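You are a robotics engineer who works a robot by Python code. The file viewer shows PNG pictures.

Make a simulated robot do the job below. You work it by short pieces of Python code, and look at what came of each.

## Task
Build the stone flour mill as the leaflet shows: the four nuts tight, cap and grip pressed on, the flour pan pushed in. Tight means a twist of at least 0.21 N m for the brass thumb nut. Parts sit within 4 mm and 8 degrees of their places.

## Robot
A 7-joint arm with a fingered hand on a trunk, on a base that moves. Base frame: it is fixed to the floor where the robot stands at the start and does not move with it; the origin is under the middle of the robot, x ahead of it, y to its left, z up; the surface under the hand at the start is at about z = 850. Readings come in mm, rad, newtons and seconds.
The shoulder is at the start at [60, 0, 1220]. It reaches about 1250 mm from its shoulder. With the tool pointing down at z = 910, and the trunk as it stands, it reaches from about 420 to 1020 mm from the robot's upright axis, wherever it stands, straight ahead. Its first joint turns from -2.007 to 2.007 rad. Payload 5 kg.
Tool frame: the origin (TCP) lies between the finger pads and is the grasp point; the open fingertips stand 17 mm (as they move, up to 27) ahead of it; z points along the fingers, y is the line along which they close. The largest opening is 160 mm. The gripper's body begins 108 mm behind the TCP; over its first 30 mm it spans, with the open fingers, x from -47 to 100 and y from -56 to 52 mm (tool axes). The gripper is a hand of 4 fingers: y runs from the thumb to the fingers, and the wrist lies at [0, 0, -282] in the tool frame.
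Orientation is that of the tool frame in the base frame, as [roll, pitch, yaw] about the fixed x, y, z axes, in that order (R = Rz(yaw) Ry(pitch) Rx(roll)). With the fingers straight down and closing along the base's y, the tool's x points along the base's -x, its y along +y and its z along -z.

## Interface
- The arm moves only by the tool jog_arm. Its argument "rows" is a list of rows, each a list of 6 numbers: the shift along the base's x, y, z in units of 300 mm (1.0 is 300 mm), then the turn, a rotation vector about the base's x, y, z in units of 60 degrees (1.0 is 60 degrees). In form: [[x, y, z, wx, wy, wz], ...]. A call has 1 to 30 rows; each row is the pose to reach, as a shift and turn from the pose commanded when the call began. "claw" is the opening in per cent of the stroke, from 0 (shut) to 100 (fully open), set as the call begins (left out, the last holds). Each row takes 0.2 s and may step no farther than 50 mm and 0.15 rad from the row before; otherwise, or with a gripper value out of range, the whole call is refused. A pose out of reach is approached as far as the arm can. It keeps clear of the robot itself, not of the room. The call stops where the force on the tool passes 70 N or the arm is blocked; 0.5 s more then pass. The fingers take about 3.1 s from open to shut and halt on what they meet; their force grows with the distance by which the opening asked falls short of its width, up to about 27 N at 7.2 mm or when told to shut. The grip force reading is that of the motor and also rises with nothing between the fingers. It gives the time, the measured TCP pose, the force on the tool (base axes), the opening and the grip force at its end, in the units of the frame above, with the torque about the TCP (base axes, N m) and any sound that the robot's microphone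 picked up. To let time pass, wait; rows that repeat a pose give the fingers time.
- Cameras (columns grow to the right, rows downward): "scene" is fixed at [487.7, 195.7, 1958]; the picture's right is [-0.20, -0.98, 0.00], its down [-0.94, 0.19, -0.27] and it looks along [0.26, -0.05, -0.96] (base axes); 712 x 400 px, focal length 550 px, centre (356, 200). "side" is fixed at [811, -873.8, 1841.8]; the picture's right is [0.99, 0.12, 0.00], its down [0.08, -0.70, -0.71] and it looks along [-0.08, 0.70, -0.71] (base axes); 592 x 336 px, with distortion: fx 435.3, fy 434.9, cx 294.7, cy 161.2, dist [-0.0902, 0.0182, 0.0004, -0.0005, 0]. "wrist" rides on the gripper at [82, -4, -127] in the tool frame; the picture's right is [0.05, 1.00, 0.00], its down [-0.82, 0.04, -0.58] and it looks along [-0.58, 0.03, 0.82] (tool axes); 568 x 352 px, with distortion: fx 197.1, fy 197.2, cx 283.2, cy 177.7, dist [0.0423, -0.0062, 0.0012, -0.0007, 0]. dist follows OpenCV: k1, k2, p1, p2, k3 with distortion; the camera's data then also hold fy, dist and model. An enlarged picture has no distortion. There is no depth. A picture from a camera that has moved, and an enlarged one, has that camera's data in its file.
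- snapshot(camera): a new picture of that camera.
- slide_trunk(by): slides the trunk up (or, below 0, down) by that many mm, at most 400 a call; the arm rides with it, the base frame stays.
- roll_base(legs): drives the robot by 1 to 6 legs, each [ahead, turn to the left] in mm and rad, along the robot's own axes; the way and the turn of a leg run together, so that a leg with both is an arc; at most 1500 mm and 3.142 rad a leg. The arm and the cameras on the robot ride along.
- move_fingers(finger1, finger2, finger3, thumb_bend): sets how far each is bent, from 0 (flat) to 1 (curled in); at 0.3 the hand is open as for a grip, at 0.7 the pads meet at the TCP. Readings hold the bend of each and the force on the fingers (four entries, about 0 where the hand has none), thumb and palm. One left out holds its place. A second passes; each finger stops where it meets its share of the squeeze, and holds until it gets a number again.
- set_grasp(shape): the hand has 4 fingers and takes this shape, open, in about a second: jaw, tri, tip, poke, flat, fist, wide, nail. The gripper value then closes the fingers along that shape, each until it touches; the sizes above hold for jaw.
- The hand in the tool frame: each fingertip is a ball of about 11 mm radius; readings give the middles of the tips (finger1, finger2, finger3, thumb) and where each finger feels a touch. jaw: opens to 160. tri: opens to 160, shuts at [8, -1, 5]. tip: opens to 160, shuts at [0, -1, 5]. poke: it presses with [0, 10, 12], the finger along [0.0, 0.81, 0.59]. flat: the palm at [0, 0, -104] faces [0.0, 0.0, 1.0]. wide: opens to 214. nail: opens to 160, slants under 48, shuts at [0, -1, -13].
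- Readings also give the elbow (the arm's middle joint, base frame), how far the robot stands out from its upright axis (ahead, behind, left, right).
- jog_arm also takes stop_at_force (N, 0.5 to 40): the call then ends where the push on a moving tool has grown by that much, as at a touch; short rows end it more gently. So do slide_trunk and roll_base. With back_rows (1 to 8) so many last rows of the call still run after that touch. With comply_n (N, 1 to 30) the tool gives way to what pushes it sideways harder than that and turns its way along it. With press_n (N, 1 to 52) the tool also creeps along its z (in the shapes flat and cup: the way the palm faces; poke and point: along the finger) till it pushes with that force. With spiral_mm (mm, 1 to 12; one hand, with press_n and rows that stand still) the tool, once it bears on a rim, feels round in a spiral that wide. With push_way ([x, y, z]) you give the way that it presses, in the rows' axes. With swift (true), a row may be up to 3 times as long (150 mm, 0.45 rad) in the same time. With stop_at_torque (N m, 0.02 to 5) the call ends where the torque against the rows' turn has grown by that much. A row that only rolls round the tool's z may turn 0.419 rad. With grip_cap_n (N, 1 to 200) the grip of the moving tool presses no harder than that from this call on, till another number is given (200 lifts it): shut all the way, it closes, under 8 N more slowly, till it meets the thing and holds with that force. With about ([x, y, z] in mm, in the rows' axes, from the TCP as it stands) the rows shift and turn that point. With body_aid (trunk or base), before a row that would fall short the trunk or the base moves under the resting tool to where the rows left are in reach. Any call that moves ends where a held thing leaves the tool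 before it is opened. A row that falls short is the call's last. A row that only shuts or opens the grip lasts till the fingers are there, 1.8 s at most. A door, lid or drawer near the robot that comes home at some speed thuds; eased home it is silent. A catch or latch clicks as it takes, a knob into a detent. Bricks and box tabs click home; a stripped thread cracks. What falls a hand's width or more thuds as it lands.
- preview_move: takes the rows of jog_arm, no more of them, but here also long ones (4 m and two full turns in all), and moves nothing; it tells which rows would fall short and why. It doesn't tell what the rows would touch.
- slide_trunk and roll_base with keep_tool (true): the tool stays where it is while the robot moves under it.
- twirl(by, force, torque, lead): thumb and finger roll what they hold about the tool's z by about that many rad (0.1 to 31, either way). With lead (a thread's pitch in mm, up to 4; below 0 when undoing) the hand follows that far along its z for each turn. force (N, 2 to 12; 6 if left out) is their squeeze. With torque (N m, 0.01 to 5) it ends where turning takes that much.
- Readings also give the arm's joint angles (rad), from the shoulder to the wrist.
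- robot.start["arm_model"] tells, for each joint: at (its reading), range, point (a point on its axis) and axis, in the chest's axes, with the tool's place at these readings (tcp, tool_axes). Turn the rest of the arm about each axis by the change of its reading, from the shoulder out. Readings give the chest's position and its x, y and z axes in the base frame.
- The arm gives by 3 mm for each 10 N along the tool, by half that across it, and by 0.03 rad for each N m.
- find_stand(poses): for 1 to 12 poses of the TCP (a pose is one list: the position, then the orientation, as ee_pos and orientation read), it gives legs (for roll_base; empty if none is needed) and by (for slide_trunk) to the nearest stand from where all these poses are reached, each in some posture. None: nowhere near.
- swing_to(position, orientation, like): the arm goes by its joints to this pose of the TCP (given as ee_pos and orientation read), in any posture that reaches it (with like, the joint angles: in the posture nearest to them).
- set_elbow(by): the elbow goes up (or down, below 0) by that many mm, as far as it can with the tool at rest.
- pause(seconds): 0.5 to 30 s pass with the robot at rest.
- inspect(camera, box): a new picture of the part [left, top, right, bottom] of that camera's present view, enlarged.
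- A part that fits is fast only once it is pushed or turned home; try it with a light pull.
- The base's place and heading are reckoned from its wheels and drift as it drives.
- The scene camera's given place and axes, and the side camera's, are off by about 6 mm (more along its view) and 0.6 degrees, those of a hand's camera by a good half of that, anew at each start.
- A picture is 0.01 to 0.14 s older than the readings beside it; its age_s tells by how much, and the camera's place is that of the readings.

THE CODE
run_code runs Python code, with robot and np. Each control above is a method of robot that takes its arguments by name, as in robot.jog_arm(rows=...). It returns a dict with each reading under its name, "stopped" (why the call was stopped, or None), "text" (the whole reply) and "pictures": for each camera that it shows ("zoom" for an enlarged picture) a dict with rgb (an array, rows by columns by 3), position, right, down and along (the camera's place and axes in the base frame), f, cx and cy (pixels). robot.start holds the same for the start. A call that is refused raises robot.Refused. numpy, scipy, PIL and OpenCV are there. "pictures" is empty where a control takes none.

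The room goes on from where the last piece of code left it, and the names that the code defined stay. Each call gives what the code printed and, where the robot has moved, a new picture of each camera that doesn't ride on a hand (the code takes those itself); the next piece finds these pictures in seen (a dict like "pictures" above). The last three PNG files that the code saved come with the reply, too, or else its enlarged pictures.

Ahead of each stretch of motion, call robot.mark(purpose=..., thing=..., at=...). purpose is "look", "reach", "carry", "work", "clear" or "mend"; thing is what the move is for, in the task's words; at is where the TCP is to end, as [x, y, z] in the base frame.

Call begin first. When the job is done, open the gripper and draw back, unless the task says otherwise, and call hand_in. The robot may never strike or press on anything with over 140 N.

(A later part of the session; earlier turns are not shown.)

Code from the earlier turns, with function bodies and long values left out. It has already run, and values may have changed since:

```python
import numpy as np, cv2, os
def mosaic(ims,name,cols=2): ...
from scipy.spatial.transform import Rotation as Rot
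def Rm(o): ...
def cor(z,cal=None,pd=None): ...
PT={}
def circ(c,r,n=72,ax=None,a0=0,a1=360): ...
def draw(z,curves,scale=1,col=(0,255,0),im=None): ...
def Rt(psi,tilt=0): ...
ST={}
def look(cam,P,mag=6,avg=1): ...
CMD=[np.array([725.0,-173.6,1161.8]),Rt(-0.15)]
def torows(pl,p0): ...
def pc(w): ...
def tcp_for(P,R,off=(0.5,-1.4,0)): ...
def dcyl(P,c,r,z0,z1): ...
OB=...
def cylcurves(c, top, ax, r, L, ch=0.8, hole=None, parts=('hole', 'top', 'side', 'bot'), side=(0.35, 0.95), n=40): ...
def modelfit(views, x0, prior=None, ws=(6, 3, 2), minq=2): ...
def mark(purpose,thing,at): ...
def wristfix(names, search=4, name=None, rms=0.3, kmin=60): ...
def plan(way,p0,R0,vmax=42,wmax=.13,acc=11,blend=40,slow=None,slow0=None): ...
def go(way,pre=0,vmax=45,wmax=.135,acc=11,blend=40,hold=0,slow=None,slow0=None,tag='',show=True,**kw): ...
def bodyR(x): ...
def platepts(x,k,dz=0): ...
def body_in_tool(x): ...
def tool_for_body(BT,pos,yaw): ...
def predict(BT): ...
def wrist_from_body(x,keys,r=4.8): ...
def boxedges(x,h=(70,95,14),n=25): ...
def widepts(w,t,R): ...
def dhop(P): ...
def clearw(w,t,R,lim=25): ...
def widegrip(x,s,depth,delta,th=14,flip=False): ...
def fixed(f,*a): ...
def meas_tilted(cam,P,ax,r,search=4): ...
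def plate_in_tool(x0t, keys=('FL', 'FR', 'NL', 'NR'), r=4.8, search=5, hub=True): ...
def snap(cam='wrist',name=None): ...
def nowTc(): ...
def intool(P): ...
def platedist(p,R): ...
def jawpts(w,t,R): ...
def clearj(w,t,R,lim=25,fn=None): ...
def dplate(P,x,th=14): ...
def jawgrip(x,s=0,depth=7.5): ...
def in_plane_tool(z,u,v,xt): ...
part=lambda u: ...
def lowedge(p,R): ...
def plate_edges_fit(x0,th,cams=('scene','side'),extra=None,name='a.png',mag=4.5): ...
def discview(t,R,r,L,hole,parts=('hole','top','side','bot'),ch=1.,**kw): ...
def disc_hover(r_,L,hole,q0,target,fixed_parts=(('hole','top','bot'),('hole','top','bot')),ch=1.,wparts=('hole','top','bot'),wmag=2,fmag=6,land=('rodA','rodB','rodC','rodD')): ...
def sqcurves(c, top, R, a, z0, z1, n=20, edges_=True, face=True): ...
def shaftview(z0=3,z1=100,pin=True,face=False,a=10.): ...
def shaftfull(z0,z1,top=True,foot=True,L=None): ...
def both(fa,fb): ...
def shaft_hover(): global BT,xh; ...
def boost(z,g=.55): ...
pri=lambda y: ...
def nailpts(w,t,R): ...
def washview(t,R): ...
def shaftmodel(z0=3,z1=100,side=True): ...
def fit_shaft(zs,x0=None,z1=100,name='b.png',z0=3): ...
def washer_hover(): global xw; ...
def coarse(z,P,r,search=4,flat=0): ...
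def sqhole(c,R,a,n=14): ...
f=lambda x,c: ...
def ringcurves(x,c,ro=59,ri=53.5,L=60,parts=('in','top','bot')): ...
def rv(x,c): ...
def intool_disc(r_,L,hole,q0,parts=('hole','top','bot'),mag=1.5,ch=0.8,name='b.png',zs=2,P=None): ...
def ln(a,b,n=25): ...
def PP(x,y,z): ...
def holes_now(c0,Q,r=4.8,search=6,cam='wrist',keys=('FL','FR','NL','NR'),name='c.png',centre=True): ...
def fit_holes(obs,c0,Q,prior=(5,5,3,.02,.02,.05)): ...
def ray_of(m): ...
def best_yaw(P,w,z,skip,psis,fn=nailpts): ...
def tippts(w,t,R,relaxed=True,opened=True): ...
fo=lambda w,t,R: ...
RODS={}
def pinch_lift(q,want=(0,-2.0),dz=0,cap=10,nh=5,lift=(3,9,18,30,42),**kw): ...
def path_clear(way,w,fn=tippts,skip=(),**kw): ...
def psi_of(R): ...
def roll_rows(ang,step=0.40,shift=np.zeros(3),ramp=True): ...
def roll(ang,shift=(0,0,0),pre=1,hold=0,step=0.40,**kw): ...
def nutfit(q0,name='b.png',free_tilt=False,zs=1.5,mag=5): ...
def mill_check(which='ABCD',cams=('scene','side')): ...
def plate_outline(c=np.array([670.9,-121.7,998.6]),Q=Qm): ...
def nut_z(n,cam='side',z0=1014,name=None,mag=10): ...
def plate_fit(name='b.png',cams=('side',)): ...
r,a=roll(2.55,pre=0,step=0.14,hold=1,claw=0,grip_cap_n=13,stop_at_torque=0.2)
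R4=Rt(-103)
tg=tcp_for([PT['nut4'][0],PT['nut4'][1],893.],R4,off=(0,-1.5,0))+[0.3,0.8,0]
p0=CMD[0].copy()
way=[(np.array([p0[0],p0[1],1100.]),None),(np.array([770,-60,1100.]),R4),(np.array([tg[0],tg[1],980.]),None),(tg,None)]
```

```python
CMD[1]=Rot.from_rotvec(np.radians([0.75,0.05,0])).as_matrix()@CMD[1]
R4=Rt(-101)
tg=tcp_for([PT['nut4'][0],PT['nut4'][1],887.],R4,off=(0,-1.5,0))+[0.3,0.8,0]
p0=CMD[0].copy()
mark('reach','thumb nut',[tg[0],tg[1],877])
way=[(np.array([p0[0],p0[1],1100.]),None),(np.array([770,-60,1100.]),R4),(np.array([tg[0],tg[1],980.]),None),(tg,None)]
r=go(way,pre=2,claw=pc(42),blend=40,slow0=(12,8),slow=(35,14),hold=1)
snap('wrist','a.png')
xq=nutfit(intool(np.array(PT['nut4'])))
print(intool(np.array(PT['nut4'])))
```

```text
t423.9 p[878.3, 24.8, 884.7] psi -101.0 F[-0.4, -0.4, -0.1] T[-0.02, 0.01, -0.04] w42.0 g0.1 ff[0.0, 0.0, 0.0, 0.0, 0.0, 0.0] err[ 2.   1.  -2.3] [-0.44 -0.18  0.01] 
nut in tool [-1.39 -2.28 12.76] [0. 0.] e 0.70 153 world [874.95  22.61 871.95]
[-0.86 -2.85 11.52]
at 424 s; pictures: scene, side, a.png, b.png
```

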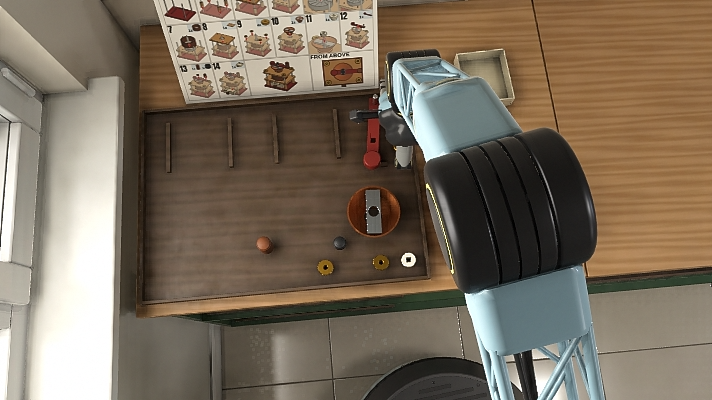

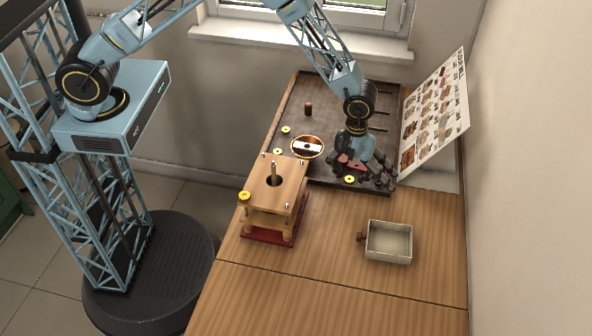

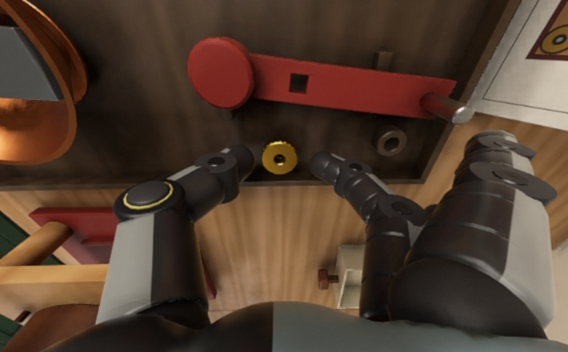

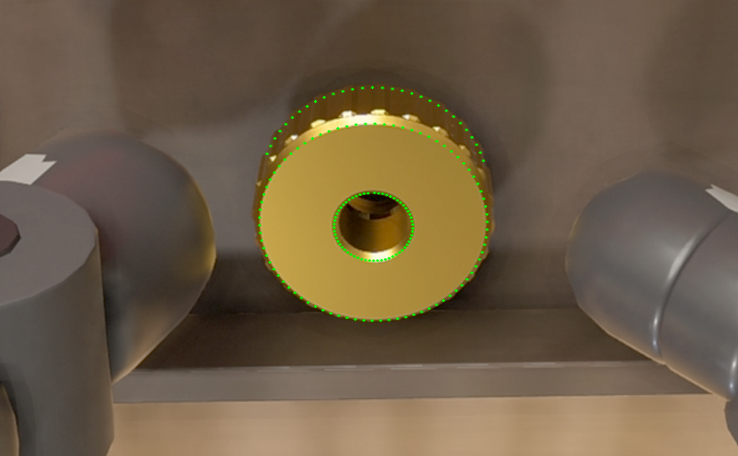

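```python
d=CMD[1]@np.array([-0.7,-2.3+1.2,0]); d[2]=-8.0
r=go([(CMD[0]+d,None)],vmax=4,acc=3,stop_at_force=3)
assert not r['stopped']
r=pinch_lift([0,-1.2],want=(0,-1.2),cap=10,nh=4)
print(ST['fingertips'])
snap('wrist','a.png')
xq=nutfit([0,-0.7,3.6],free_tilt=True)
OB.pop('nut4',None)
RB=Rt(42)
hov=tcp_for(RODS['B']+[0,0,5+18.5+1.3],RB,off=(xq[0],xq[1],0))+[-0.3,0.5,0]
way=[(np.array([850,10,1010.]),Rt(-85)),(np.array([765,-35,1062.]),RB),(hov+[0,0,18],None),(hov,None)]
path_clear(way,30,blend=30)
print(robot.preview_move(rows=torows(plan(way,CMD[0].copy(),CMD[1].copy(),blend=30),CMD[0].copy()))['text'][:200])
```

```text
t425.0 p[876.8, 24.7, 877.3] psi -101.0 F[1.1, 0.0, 0.1] T[0.0, -0.04, 0.0] w42.0 g0.2 ff[0.0, 0.0, 0.0, 0.0, 0.0, 0.0] err[ 1.7  1.4 -1.7] [-0.44 -0.18  0.01] 
 t428.3 p[875.7, 23.4, 920.4] psi -100.9 F[-0.8, 0.0, -0.7] T[0.0, -0.01, 0.02] w24.9 g9.9 ff[0.0, 8.9, 0.0, 0.0, 8.9, 0.0] touch: [-, [0.3, 14.3, 6.3], -, [0.0, -14.8, 5.3]]
[[30.0, 97.3, 4.1], [-0.1, 22.4, 6.1], [-29.3, 99.4, 4.0], [0.1, -24.7, 4.3]]
nut in tool [ 0.95 -0.33  1.84] [0.7 1.9] e 0.40 147 world [874.71  24.35 918.45]
23 {'cpin': (12.8, 12, [872.0, 22.0, 932.0]), 'rodB': (16.8, 1, [736.0, -51.0, 1036.0]), 'mill': (19.6, 1, [736.0, -51.0, 1036.0])}
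every row is in reach
fingertips at the last pose, as now bent (base frame): [[649.0, 2.0, 1032.0], [722.0, -34.0, 1029.0], [693.0, 43.0, 1032.0], [754.0, -69.0, 1031.0]]
at 428 s; pictures: scene, side, a.png, b.png
```

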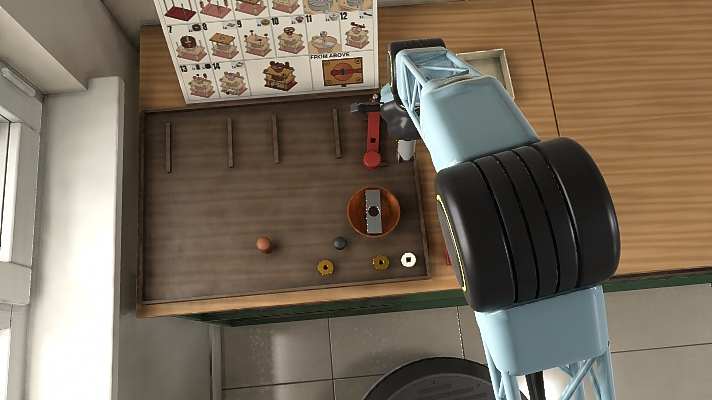

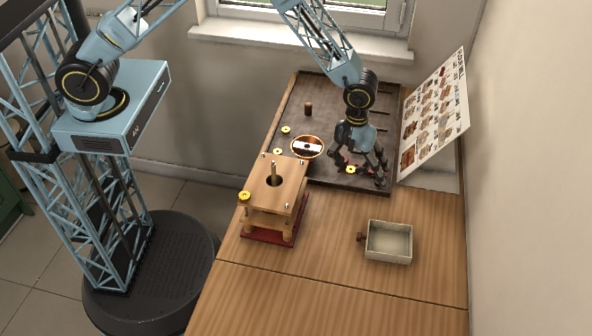

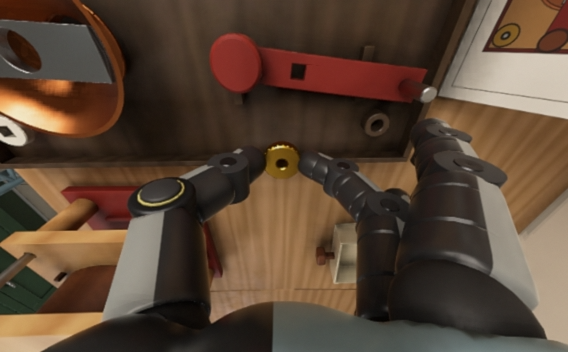

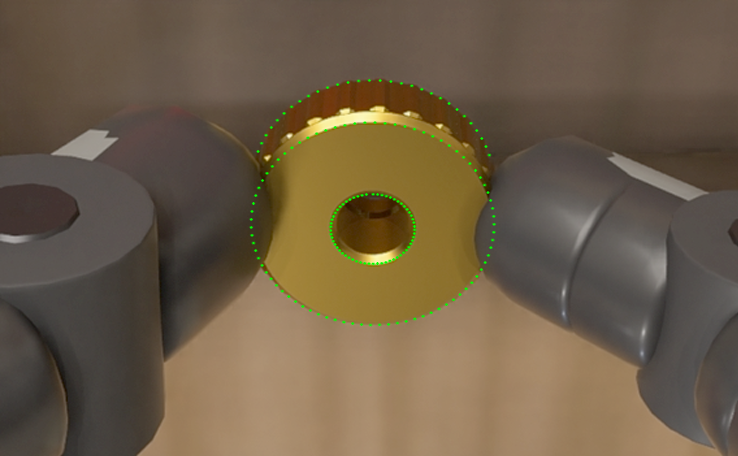

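```python
CMD[0]=CMD[0]+[1.0,0.7,0]
hov=tcp_for(RODS['B']+[0,0,5+18.5+1.3],RB,off=(0.1,-0.4,0))
way=[(np.array([850,10,1010.]),Rt(-85)),(np.array([765,-35,1062.]),RB),(hov+[0,0,18],None),(hov,None)]
mark('carry','thumb nut',[hov[0],hov[1],1021])
r=go(way,blend=30,slow=(20,10),hold=1)
def nut_hover(n,q0=(0.1,-0.4,3.5),land=()):
    snap('wrist','c.png')
    if land: wristfix(list(land),kmin=45)
    xq=nutfit(q0,name='b.png',zs=0.5); t,R=nowTc(); top=t+R@xq[:3]
    print('wrist: top-rod',np.round(top-RODS[n],2))
    zs=[boost(look(cam,top,9,avg=2),0.7) for cam in ('side','scene')]
    f=lambda x,c: [circ(np.array(x[:3]),14.55,n=90),circ(np.array(x[:3]),5.05,n=50)]+cylcurves(c,np.array(x[:3]),np.array([0,0,-1.]),15.05,9.6,ch=0.6,parts=('bot',),n=50)
    x,e,k=modelfit([(z,f) for z in zs],top,lambda y:(y-top)/np.array([3,3,1.5]),ws=(10,5,3,2))
    print('fixed: top-rod',np.round(x-RODS[n],2),'e %.2f'%e,k)
    mosaic([draw(z,f(x,cor(z))+[circ(RODS[n],3,n=20)]) for z in zs],'a.png',cols=2)
    return top-RODS[n],x-RODS[n]
res=nut_hover('B')
```

```text
t433.6 p[734.8, -52.9, 1035.6] psi 41.6 F[-0.5, 0.0, -0.4] T[-0.01, 0.0, 0.0] w24.9 g9.9 ff[0.0, 8.8, 0.1, 0.0, 8.9, 0.0] err[-1.2 -1.2 -0.3] [ 0.48  0.12 -0.37] touch: [-, [0.2, 14.2, 5.9], -, [-0.2, -15.2, 4.7]]
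nut in tool [-0.86 -0.01  5.12] [-0.  0.] e 0.52 110 world [ 737.16  -51.66 1030.65]
wrist: top-rod [ 0.93  0.4  19.54]
fixed: top-rod [-0.29  1.5  17.66] e 0.43 134
at 434 s; pictures: scene, side, c.png, b.png, a.png
```

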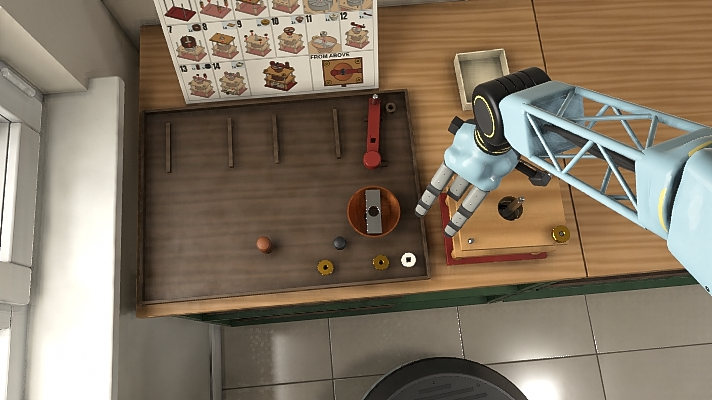

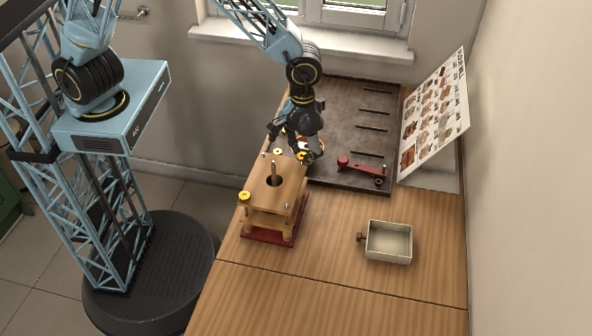

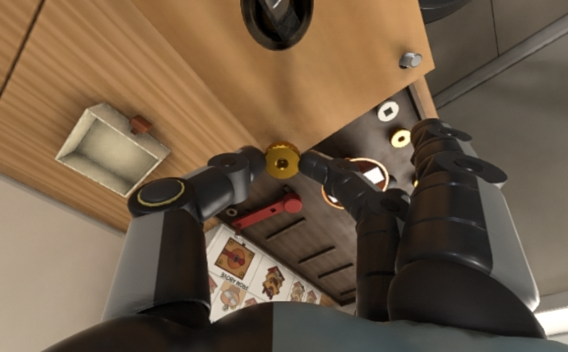

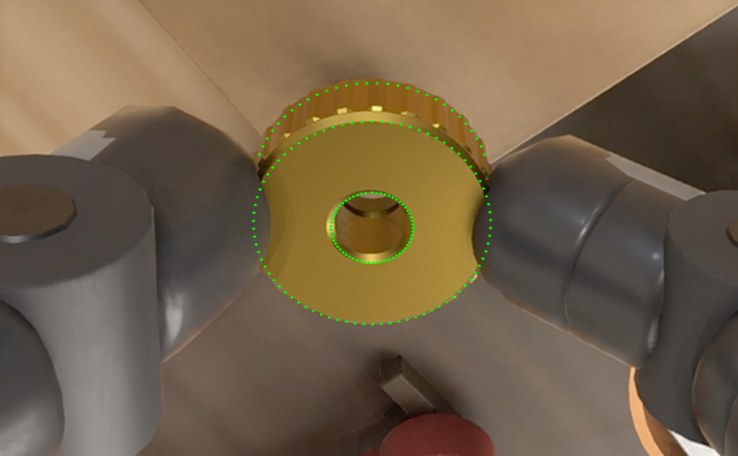

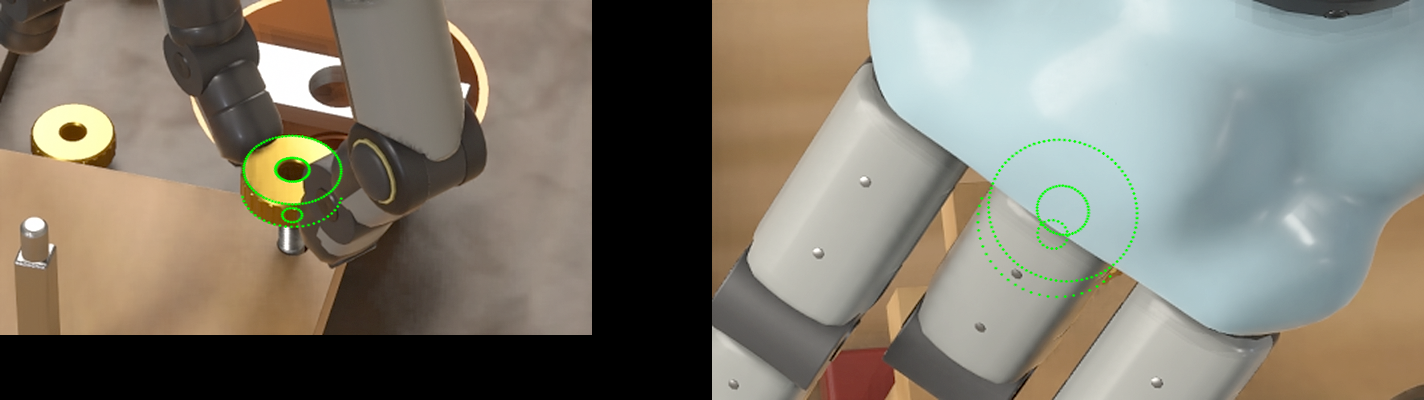

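```python
snap('wrist')
wristfix(['rodA','bear','nut3'],name='a.png',kmin=45)
t,R=nowTc(); print(np.round(t+R@np.array([0.1,-0.1,3.5])-RODS['B'],2))
```

```text
wrist rodA [-0.1   1.26] r 2.99 e 0.22 k 72
wrist bear [-0.12  0.89] r 14.04 e 0.21 k 72
wrist nut3 [-0.17  1.25] r 5.12 e 0.08 k 72
fix from ['rodA', 'bear'] [ 0.13 -1.29  0.09] [ 0.05 -0.01  0.  ] cost 0.7 true-cmd [ 0.61 -1.86 -0.05]
[ 0.4  -1.61 21.25]
at 434 s; pictures: a.png
```

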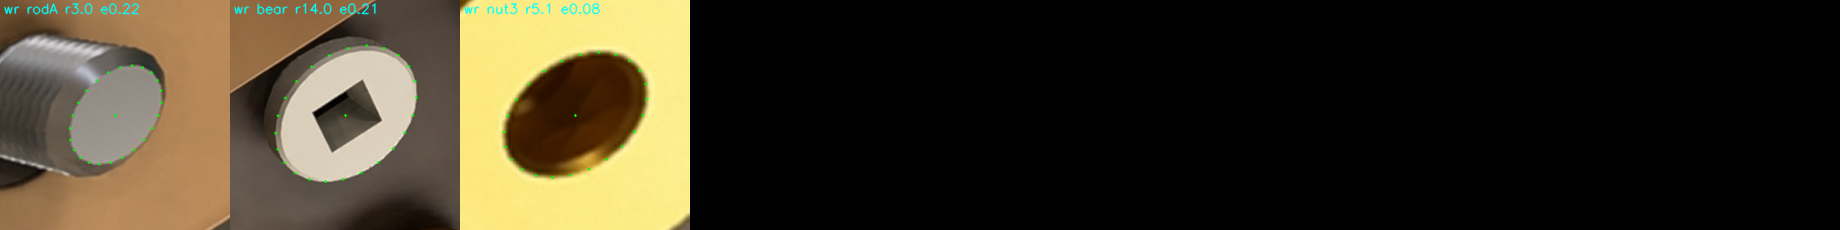

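```python
p0=CMD[0].copy()
a_=p0+[0,1.5,-3]; b_=a_+[0,0,-15]
r=go([(a_,None),(b_,None)],vmax=2.5,acc=2,blend=0.3,stop_at_force=3)
assert r['stopped']
CMD[0]=np.array([b_[0],b_[1],r['ee_pos'][2]]); CMD[1]=RB.copy()
zB0=nut_z('B',z0=1018.5,name='a.png')
assert zB0<1020
mark('work','thumb nut',[RODS['B'][0],RODS['B'][1],1017.5])
r,a=roll(-3.3,pre=1,step=0.25,shift=(0,0,-0.7),stop_at_torque=0.2)
turnB=-a
snap('wrist','c.png'); xq=nutfit([0,-0.4,3.0],zs=0.7)
nut_z('B',z0=1018,name='a.png')
```

```text
t435.7 p[736.1, -51.4, 1023.2] psi 41.6 F[0.0, -0.3, 1.9] T[-0.03, 0.01, 0.02] w24.9 g9.7 ff[0.0, 9.4, 0.0, 0.0, 9.4, 0.0] err[ 0.1 -1.2  5.3] [ 0.48  0.12 -0.37] STOP: stopped in row 8: the force on the tool changed by as much as was asked; the commanded pose now lies on the row's line, as far along as the tool got touch: [-, [0.6, 13.6, 6.2], -, [-0.3, -14.3, 4.8]] | stopped in row 8: the force on the tool changed by as much as was asked; the commanded pose now lies on the row's line, as far along as the tool got
nut B top z 1018.53 [0. 0.] e 0.44 94
 t439.0 p[736.7, -51.2, 1022.5] psi -147.7 F[0.9, -0.2, 1.4] T[0.01, -0.03, 0.06] w24.1 g10.2 ff[0.0, 9.8, 0.0, 0.0, 9.6, 0.0] touch: [-, [0.3, 14.3, 5.9], -, [0.5, -15.2, 4.9]]
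   turned -3.30 q [-0.276, 0.496, -0.438, 2.049, 0.325, 0.658, 0.63]
nut in tool [0.   0.5  3.81] [0. 0.] e 0.68 145 world [ 736.83  -52.18 1017.7 ]
nut B top z 1020.01 [-0. -0.] e 1.01 42
at 439 s; pictures: scene, side, c.png, b.png, a.png
```

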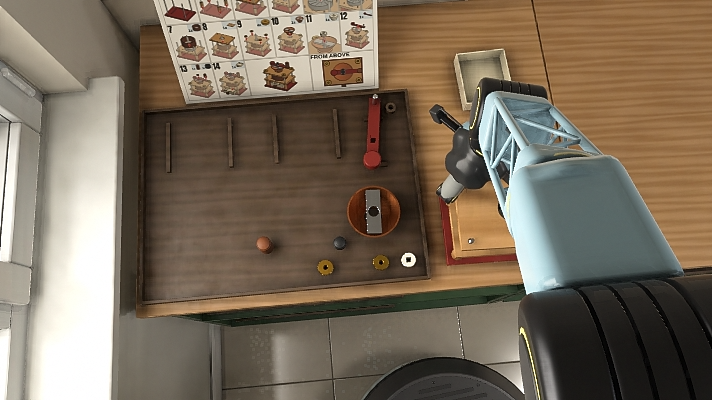

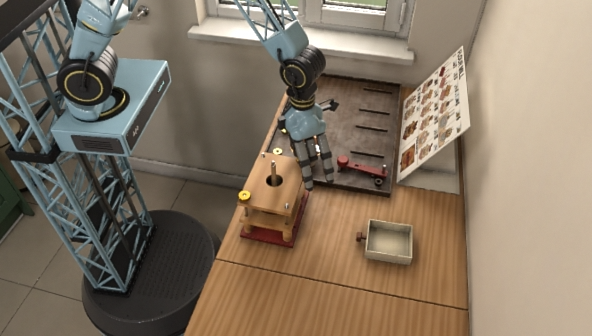

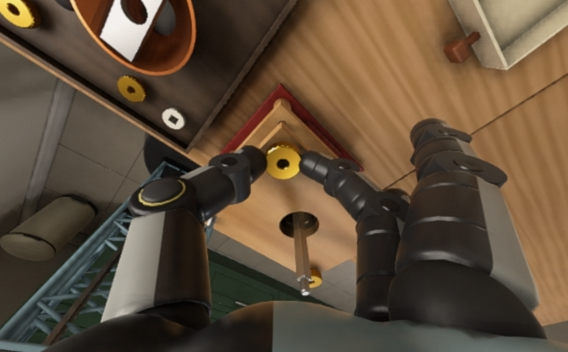

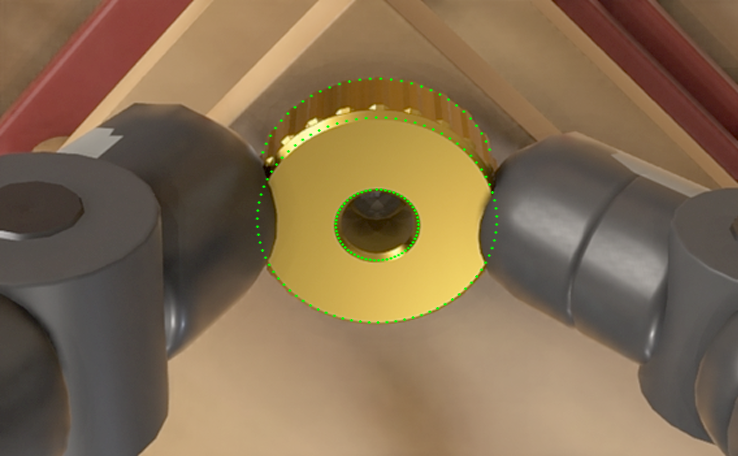

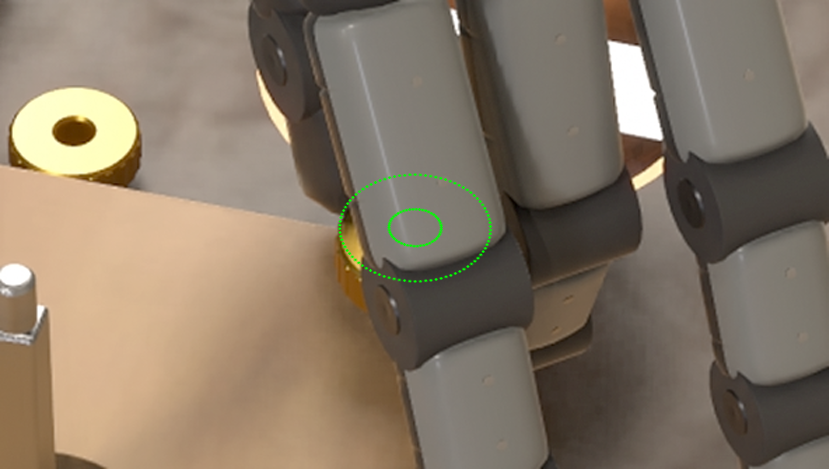

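```python
def strokes(n,N,sweep,dz0=0,step=0.28,cap=11,tq=0.18,z0=1018,see='rewind',back=None):
    tot=0
    for i in range(N):
        r,a=roll(back if (back and i==0) else sweep,pre=2,claw=pc(40),shift=(0,0,dz0 if i==0 else 0))
        if r['stopped']: break
        if see=='rewind': nut_z(n,z0=z0-tot*0.199)
        r,a=roll(-sweep,pre=3,step=step,claw=0,grip_cap_n=cap,stop_at_torque=tq)
        tot+=-a
        if see=='end': nut_z(n,z0=z0-tot*0.199)
        if r['stopped'] or np.linalg.norm(r['wrist_force'])>7: break
    return tot
turnB+=strokes('B',5,3.4,dz0=-3.3,z0=1017.9)
print(turnB)
snap('wrist','c.png'); xq=nutfit([0,-0.4,3.5],zs=0.7)
```

```text
t441.9 p[736.1, -51.9, 1016.4] psi 47.9 F[-0.5, 0.5, 0.3] T[0.05, -0.02, -0.02] w40.8 g0.1 ff[0.0, 0.0, 0.0, 0.0, 0.1, 0.1] 
   turned 3.40 q [0.443, 0.503, 0.429, 2.046, -0.326, 0.658, -2.208]
nut B top z 1017.90 [-0.  0.] e 0.46 135
 t446.3 p[736.3, -52.2, 1016.1] psi -147.3 F[2.8, -0.4, -1.3] T[-0.01, -0.03, 0.06] w26.2 g11.2 ff[0.0, 9.0, 0.1, 0.1, 7.6, 0.0] touch: [-, [0.7, 14.5, 6.6], -, [-1.1, -14.4, 2.9]]
   turned -3.40 q [-0.271, 0.501, -0.433, 2.051, 0.332, 0.649, 0.616]
 t450.1 p[736.8, -51.8, 1017.9] psi 47.8 F[0.4, 0.2, -0.3] T[0.01, -0.03, 0.02] w40.0 g0.0 ff[0.1, 0.1, 0.0, 0.1, 0.1, 0.0] 
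   turned 3.40 q [0.443, 0.503, 0.429, 2.049, -0.326, 0.654, -2.208]
nut B top z 1017.19 [-0.  0.] e 0.48 131
 t454.6 p[736.4, -50.6, 1017.5] psi -147.5 F[3.6, -0.1, 0.4] T[-0.04, -0.01, 0.03] w25.0 g11.3 ff[0.1, 10.4, 0.0, 0.0, 8.8, 0.1] touch: [-, [-1.3, 15.2, 5.5], -, [0.4, -14.7, 3.6]]
   turned -3.40 q [-0.267, 0.503, -0.429, 2.047, 0.325, 0.656, 0.628]
 t458.5 p[735.3, -49.3, 1016.8] psi 48.1 F[-0.3, 0.3, 0.2] T[-0.01, 0.02, 0.01] w39.6 g0.1 ff[0.0, 0.0, 0.1, 0.1, 0.0, 0.1] 
   turned 3.40 q [0.449, 0.503, 0.436, 2.047, -0.328, 0.661, -2.208]
nut B top z 1016.68 [0. 0.] e 0.47 127
 t462.9 p[736.5, -50.4, 1018.3] psi -147.4 F[2.8, -1.5, 0.4] T[-0.03, -0.05, 0.0] w24.7 g10.6 ff[0.1, 11.6, 0.0, 0.0, 8.4, 0.0] touch: [-, [0.1, 14.9, 6.1], -, [0.0, -13.6, 3.7]]
   turned -3.40 q [-0.272, 0.503, -0.433, 2.051, 0.325, 0.648, 0.628]
 t466.8 p[736.4, -50.9, 1018.2] psi 48.0 F[0.4, -0.6, -0.4] T[0.03, 0.01, -0.01] w40.5 g0.0 ff[0.0, 0.0, 0.0, 0.1, 0.0, 0.0] 
   turned 3.40 q [0.442, 0.503, 0.426, 2.046, -0.323, 0.658, -2.211]
nut B top z 1015.97 [0. 0.] e 0.41 125
 t471.4 p[735.7, -52.5, 1017.3] psi -147.5 F[1.6, -1.8, 0.4] T[-0.03, -0.05, 0.05] w25.5 g11.2 ff[0.0, 10.4, 0.0, 0.1, 8.2, 0.0] touch: [-, [0.3, 14.8, 6.4], -, [-1.3, -15.1, 4.7]]
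   turned -3.40 q [-0.272, 0.503, -0.435, 2.049, 0.325, 0.654, 0.628]
 t475.2 p[735.4, -52.5, 1017.6] psi 48.0 F[0.2, -0.1, 0.1] T[0.04, 0.0, -0.02] w41.0 g0.0 ff[0.0, 0.0, 0.1, 0.1, 0.0, 0.1] 
   turned 3.40 q [0.45, 0.503, 0.435, 2.049, -0.323, 0.654, -2.215]
nut B top z 1015.16 [0. 0.] e 0.48 126
 t479.6 p[736.2, -51.5, 1016.9] psi -147.2 F[2.1, -0.7, -0.3] T[-0.08, -0.03, 0.02] w24.8 g10.8 ff[0.0, 10.4, 0.1, 0.0, 8.3, 0.0] touch: [-, [-1.1, 15.4, 5.9], -, [1.6, -13.9, 4.4]]
   turned -3.40 q [-0.271, 0.501, -0.431, 2.049, 0.325, 0.653, 0.623]
20.3
nut in tool [-1.05  0.98  4.31] [0. 0.] e 0.67 145 world [ 735.08  -53.33 1013.72]
at 480 s; pictures: scene, side, c.png, b.png
```

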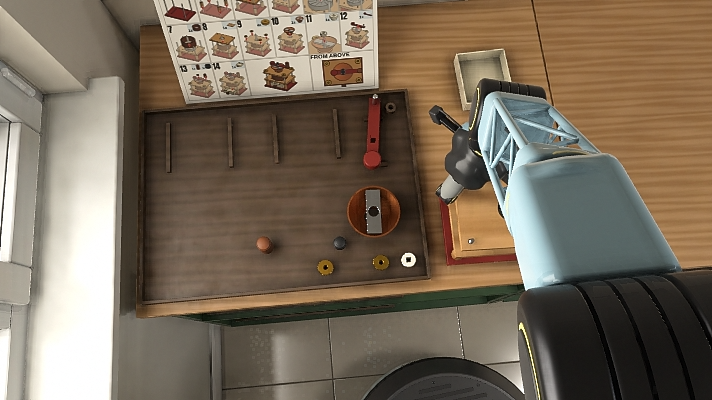

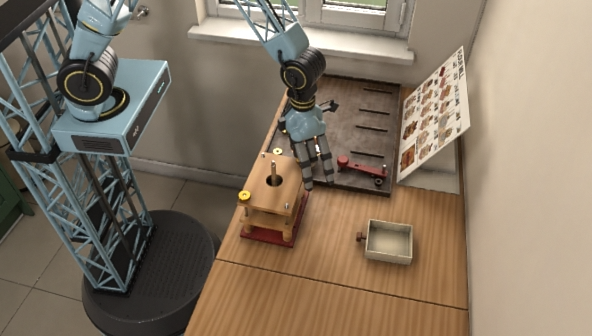

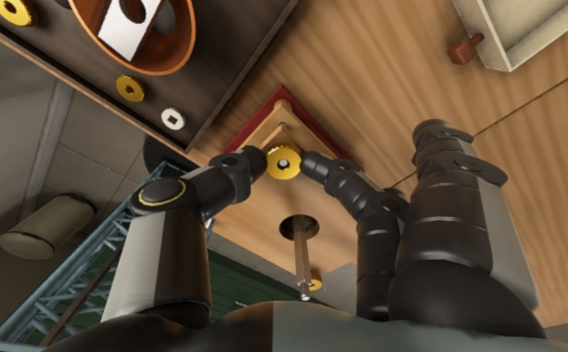

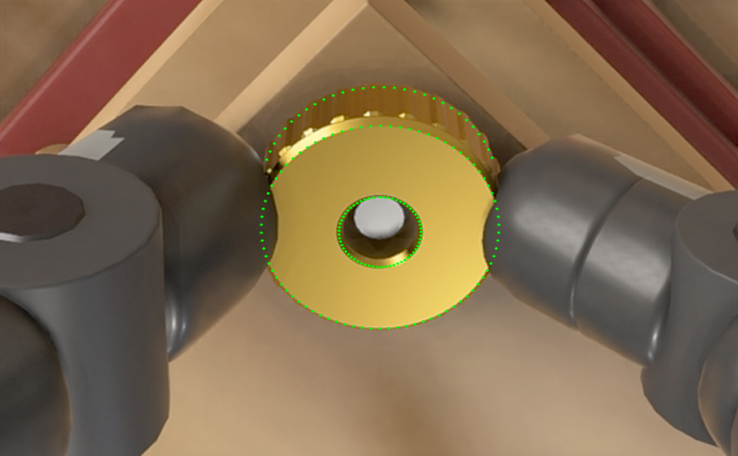

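```python
turnB+=strokes('B',1,3.4,dz0=0.2,z0=1014.5)
r,a=roll(3.4,pre=2,claw=pc(40)); nut_z('B',z0=1013.8)
r,a=roll(-3.3,pre=4,step=0.13,hold=0,claw=0,grip_cap_n=18,stop_at_torque=0.15) if False else (None,0)
rows_=roll_rows(-3.3,0.13); print(len(rows_))
r,a=roll(-3.0,pre=4,step=0.13,claw=0,grip_cap_n=18,stop_at_torque=0.15); turnB+=-a
print(turnB,r['ft_torque'])
snap('wrist','c.png'); xq=nutfit([0,-0.4,4.0],zs=0.7,name='a.png')
xp=plate_fit()
```

```text
t483.6 p[735.5, -51.2, 1018.6] psi 47.8 F[0.4, 0.0, 0.5] T[-0.02, 0.01, 0.03] w42.0 g0.1 ff[0.0, 0.0, 0.1, 0.0, 0.0, 0.0] 
   turned 3.40 q [0.449, 0.501, 0.435, 2.049, -0.321, 0.656, -2.211]
nut B top z 1014.49 [0. 0.] e 0.48 124
 t488.3 p[735.8, -50.8, 1018.1] psi -147.7 F[2.5, -0.4, 0.3] T[0.0, -0.02, 0.05] w25.4 g11.2 ff[0.1, 10.1, 0.0, 0.0, 8.7, 0.0] touch: [-, [0.6, 14.9, 6.5], -, [-0.9, -14.3, 4.3]]
   turned -3.40 q [-0.271, 0.499, -0.429, 2.053, 0.326, 0.648, 0.634]
 t492.5 p[735.6, -50.4, 1018.9] psi 47.9 F[1.0, -0.3, -0.2] T[-0.02, -0.02, 0.03] w40.9 g0.0 ff[0.0, 0.0, 0.0, 0.0, 0.1, 0.1] 
   turned 3.40 q [0.45, 0.503, 0.436, 2.047, -0.326, 0.66, -2.21]
nut B top z 1013.95 [0. 0.] e 0.50 123
26
 t499.2 p[735.9, -51.3, 1018.1] psi -124.3 F[1.8, -0.8, -1.0] T[0.01, -0.01, 0.09] w24.8 g17.7 ff[0.0, 17.6, 0.1, 0.0, 14.2, 0.0] touch: [-, [-1.3, 14.8, 6.1], -, [0.6, -14.8, 6.9]]
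   turned -3.00 q [-0.183, 0.485, -0.326, 2.049, 0.246, 0.642, 0.29]
26.7 [0.01, -0.01, 0.09]
nut in tool [0.14 0.34 4.98] [0. 0.] e 0.56 139 world [ 736.1   -52.26 1012.96]
plate [ 671.15 -121.3   998.51] [-0.02 -0.17 -0.18] e 0.23 192 z at rods [998.35, 998.69, 998.67, 998.34]
at 499 s; pictures: scene, side, c.png, a.png, b.png
```

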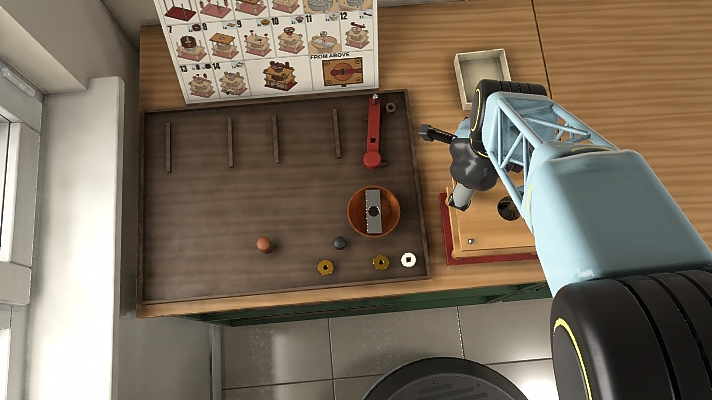

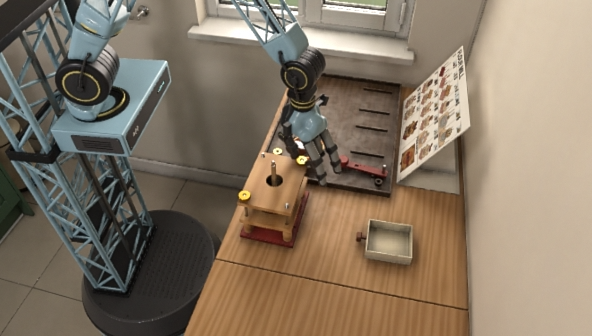

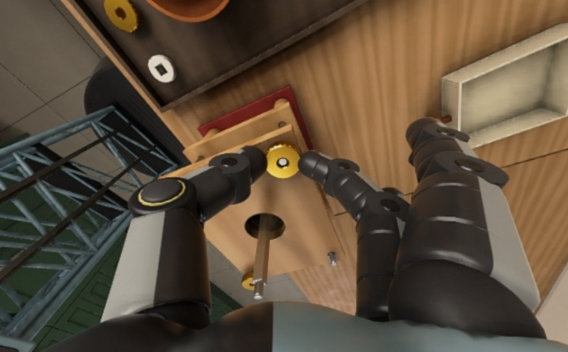

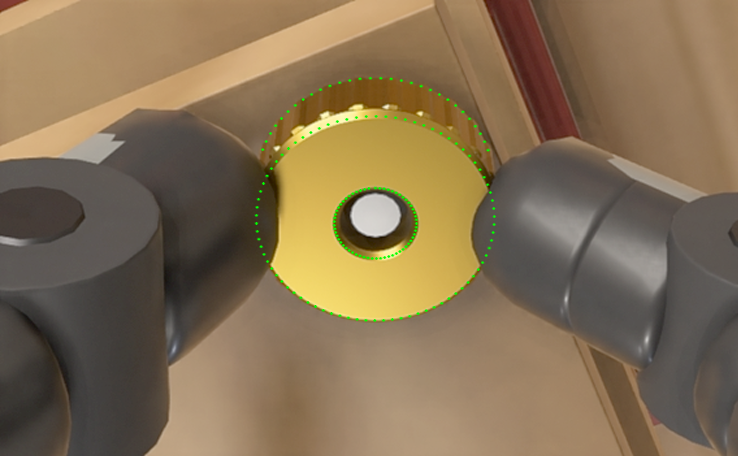

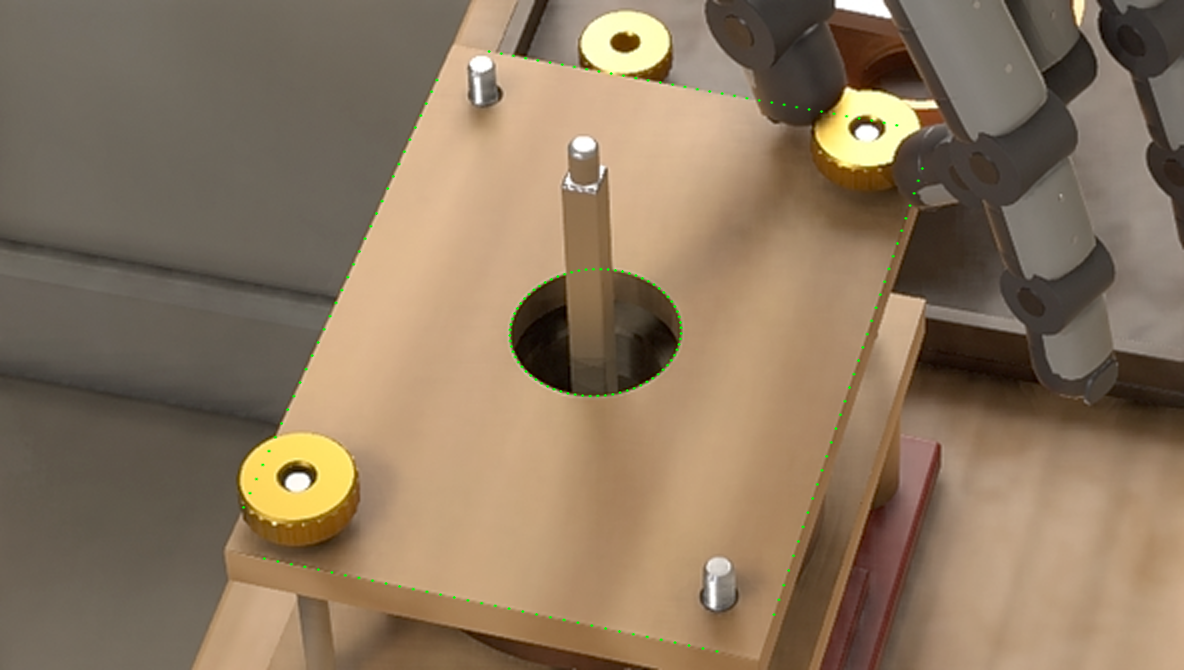

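```python
nut_z('B',z0=1013.4); nut_z('D',z0=1013.4)
r,a=roll(2.4,pre=2,claw=pc(40),shift=(0,0,-0.2))
r,a=roll(-0.5,pre=4,step=0.08,hold=2,claw=0,grip_cap_n=22,stop_at_torque=0.26); turnB+=-a
for i in range(4):
    if r['stopped'] or r['ft_torque'][2]>0.25: break
    r,a=roll(-0.4,pre=0,step=0.08,hold=2,stop_at_torque=max(0.08,0.29-r['ft_torque'][2])); turnB+=-a
print(turnB)
nut_z('B',z0=1013.2); nut_z('D',z0=1013.4)
xp=plate_fit()
snap('wrist'); xq=nutfit([0,-0.4,4.0],zs=0.7,name='a.png')
```

```text
nut B top z 1013.40 [-0.  0.] e 0.50 113
nut D top z 1013.66 [-0.  0.] e 0.74 139
 t502.5 p[734.6, -51.9, 1017.4] psi 13.3 F[0.7, 0.0, 0.0] T[0.02, -0.02, 0.01] w41.7 g0.1 ff[0.0, 0.0, 0.0, 0.0, 0.0, 0.1] 
   turned 2.40 q [0.319, 0.478, 0.278, 2.053, -0.206, 0.634, -1.714]
 t506.2 p[736.4, -48.5, 1024.4] psi -15.1 F[-0.74, 4.33, 14.77] T[-0.08, 0.04, 0.1] w22.8 g21.7 ff[0.0, 17.6, 0.0, 0.0, 28.5, 0.0] touch: [-, [-2.3, 11.8, 15.0], -, [0.9, -16.2, 12.8]]
   turned -0.50 q [0.222, 0.459, 0.159, 2.053, -0.108, 0.627, -1.3]
 t507.7 p[736.8, -50.6, 1023.5] psi -38.0 F[1.73, 3.64, 14.04] T[-0.01, 0.08, 0.13] w22.1 g22.1 ff[0.0, 17.6, 0.1, 0.0, 25.6, 0.0] touch: [-, [-1.4, 11.8, 14.2], -, [1.4, -16.1, 12.3]]
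   turned -0.40 q [0.136, 0.454, 0.059, 2.053, -0.038, 0.621, -0.962]
 t509.2 p[738.0, -50.3, 1024.9] psi -60.7 F[3.48, 0.95, 13.62] T[-0.04, 0.03, 0.25] w22.0 g22.0 ff[0.1, 17.4, 0.0, 0.1, 24.3, 0.0] touch: [-, [-1.9, 11.9, 14.0], -, [0.6, -16.1, 13.0]]
   turned -0.40 q [0.051, 0.456, -0.042, 2.051, 0.03, 0.623, -0.623]
 t511.0 p[738.7, -50.1, 1024.6] psi -83.2 F[3.17, -1.18, 14.17] T[0.02, 0.03, 0.15] w20.1 g22.3 ff[0.0, 13.6, 0.0, 0.1, 16.3, 0.0] STOP: stopped in row 7: the torque grew by the amount asked; the commanded pose is now the measured one touch: [-, [-1.6, 12.6, 15.2], -, [1.5, -16.1, 13.8]] | stopped in row 7: the torque grew by the amount asked; the commanded pose is now the measured one
   turned -0.39 q [-0.031, 0.457, -0.14, 2.047, 0.099, 0.63, -0.293]
28.385538195033526
nut B top z 1013.32 [-0.  0.] e 0.73 86
nut D top z 1013.67 [-0.  0.] e 0.75 139
plate [ 671.08 -121.28  998.57] [-0.08 -0.1  -0.04] e 0.23 188 z at rods [998.37, 998.59, 998.77, 998.55]
nut in tool [ 0.62 -2.54  9.46] [-0.  0.] e 0.59 93 world [ 736.63  -50.51 1014.84]
at 511 s; pictures: scene, side, b.png, a.png
```

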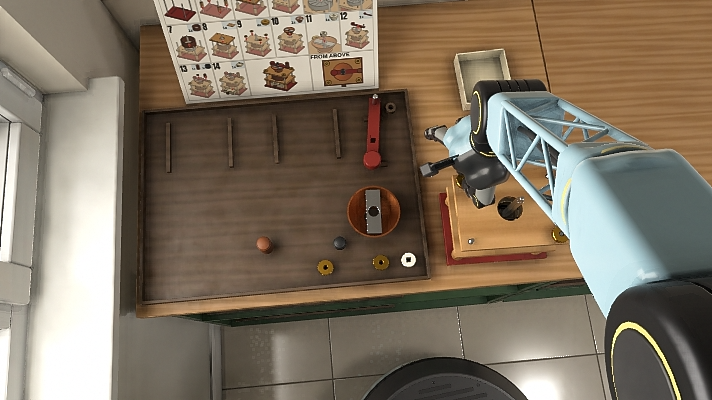

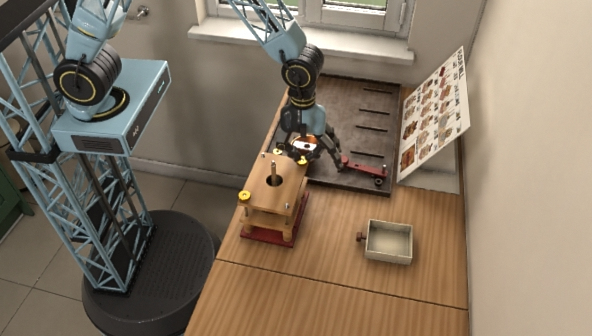

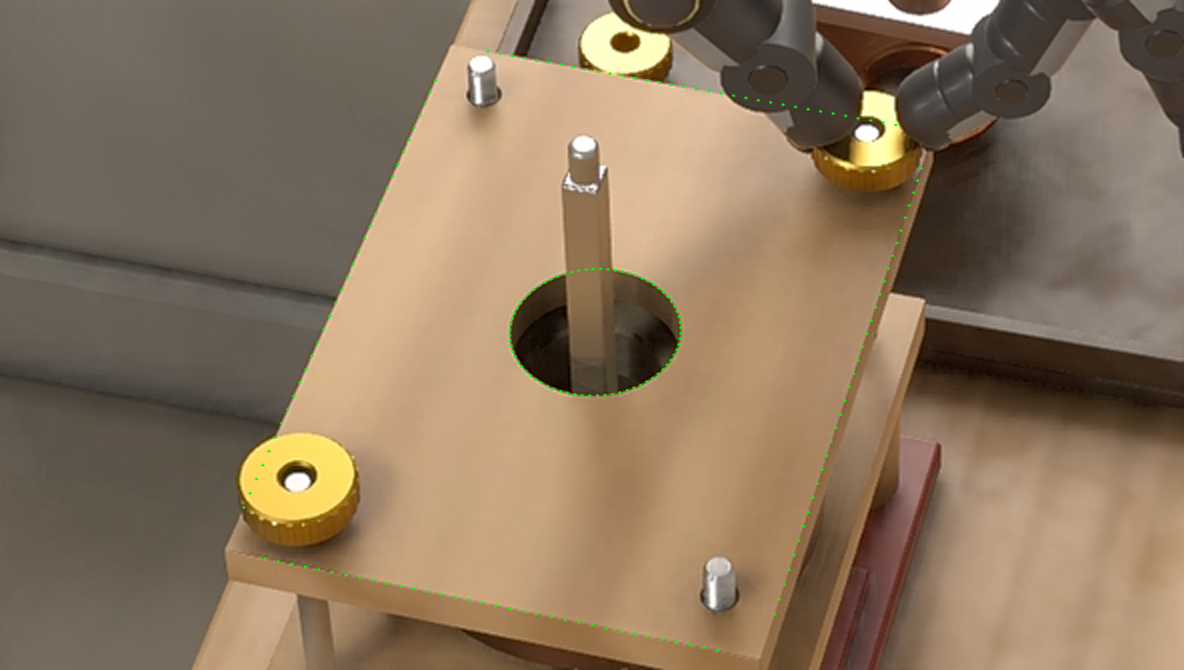

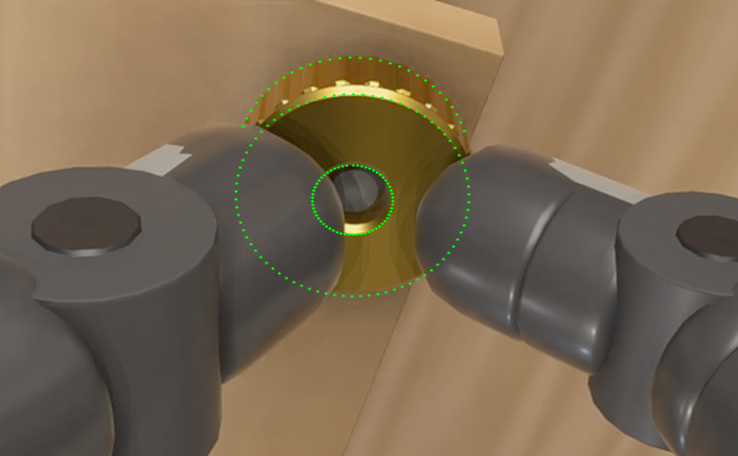

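```python
CMD[0]=np.array([738.0,-50.4,1023.0]); CMD[1]=Rt(-83.2)
def Rtt(psi,th=-2.7): return Rt(psi)@Rot.from_euler('x',th,degrees=True).as_matrix()
mark('mend','thumb nut',[RODS['B'][0],RODS['B'][1],1016])
r=go([(np.array([736.3,-51.8,1021.0]),Rtt(-45))],pre=2,claw=pc(41),hold=1)
snap('wrist','c.png')
wristfix(['rodC','plC'],kmin=45)
xq=nutfit(intool(np.r_[RODS['B'][:2],1013.3]),zs=0.7,name='a.png')
print(nowTc()[0],intool(np.r_[RODS['B'][:2],1013.3]), np.round(Rot.from_matrix(nowTc()[1]@CMD[1].T).as_rotvec()*57.3,2))
```

```text
t514.1 p[737.2, -53.1, 1020.7] psi -45.3 F[-0.2, 0.1, 0.2] T[0.03, -0.03, -0.02] w39.8 g0.0 ff[0.0, 0.0, 0.0, 0.0, 0.1, 0.0] err[ 0.9 -1.3 -0.3] [ 0.22 -0.47 -0.35] 
wrist rodC [20.45  7.6 ] r 24.64 e 0.08 k 5
wrist plC [-0.05  0.64] r 22.78 e 0.35 k 63
fix from [] [0. 0. 0.] [0. 0. 0.] cost 0.0 true-cmd [ 0.18 -1.6   0.34]
nut in tool [1.59 0.38 8.08] [-0.  0.] e 0.55 138 world [ 735.97  -51.71 1013.29]
[ 736.48  -53.4  1021.34] [1.16 0.32 8.07] [ 0.18 -0.51 -0.37]
at 514 s; pictures: scene, side, c.png, a.png
```

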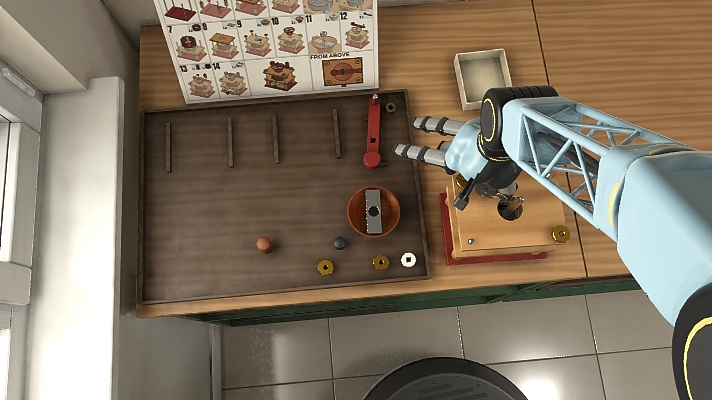

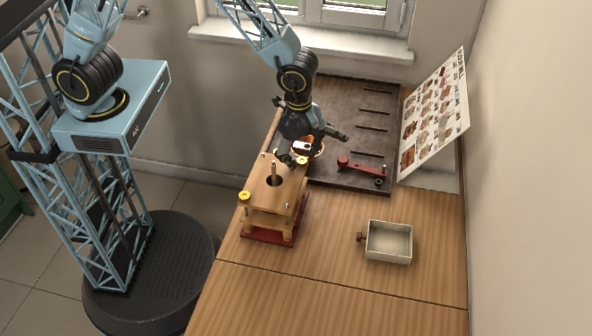

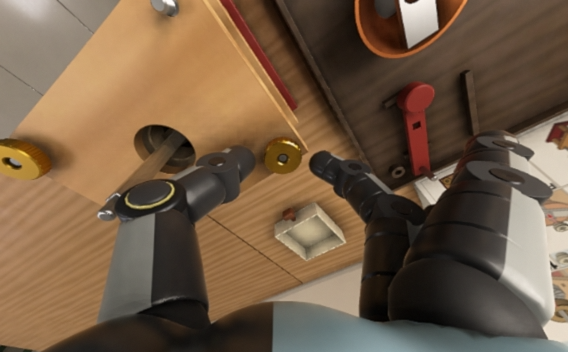

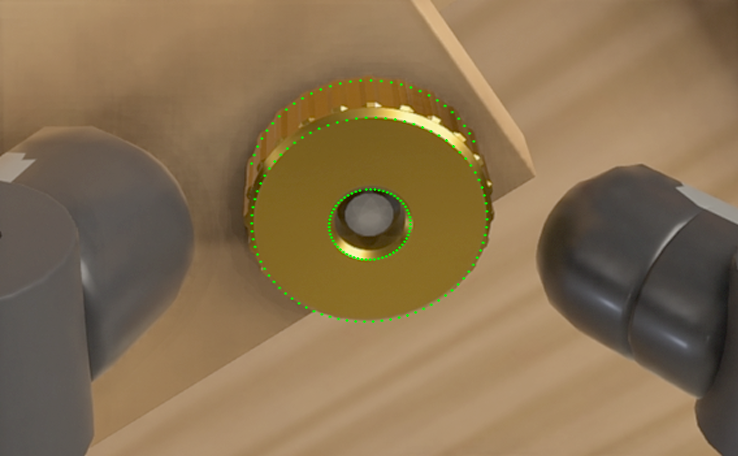

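```python
d=CMD[1]@np.array([1.5,0.35+0.3,0]); d[2]=0
p0=CMD[0]+d
r=go([(p0+[0,0,-3],None),(p0+[0,0,-7.0],None)],vmax=1.2,acc=1.5,blend=0.3,stop_at_force=1.6)
print(r.get('touch'),r['fingertips'],CMD[0])
snap('wrist')
xq=nutfit([0,-0.3,2.5],zs=0.7,name='a.png')
```

```text
t515.9 p[735.9, -50.7, 1017.3] psi -45.5 F[-0.9, -2.2, 6.6] T[-0.13, 0.2, 0.01] w40.9 g0.0 ff[0.0, 0.1, 0.0, 0.0, 0.7, 0.1] err[ 0.2 -0.4  3.3] [-0.23 -0.26 -0.53] touch: [-, -, -, [-0.2, -38.3, 17.8]]
[None, None, None, [-0.2, -38.3, 17.8]] [[30.0, 124.3, -13.5], [0.2, 31.2, 6.6], [-29.7, 124.3, -14.7], [0.4, -34.6, 4.2]] [ 735.7   -50.28 1014.  ]
nut in tool [0.29 0.75 4.3 ] [-0.  0.] e 0.60 149 world [ 734.98  -51.96 1013.03]
at 516 s; pictures: scene, side, a.png
```

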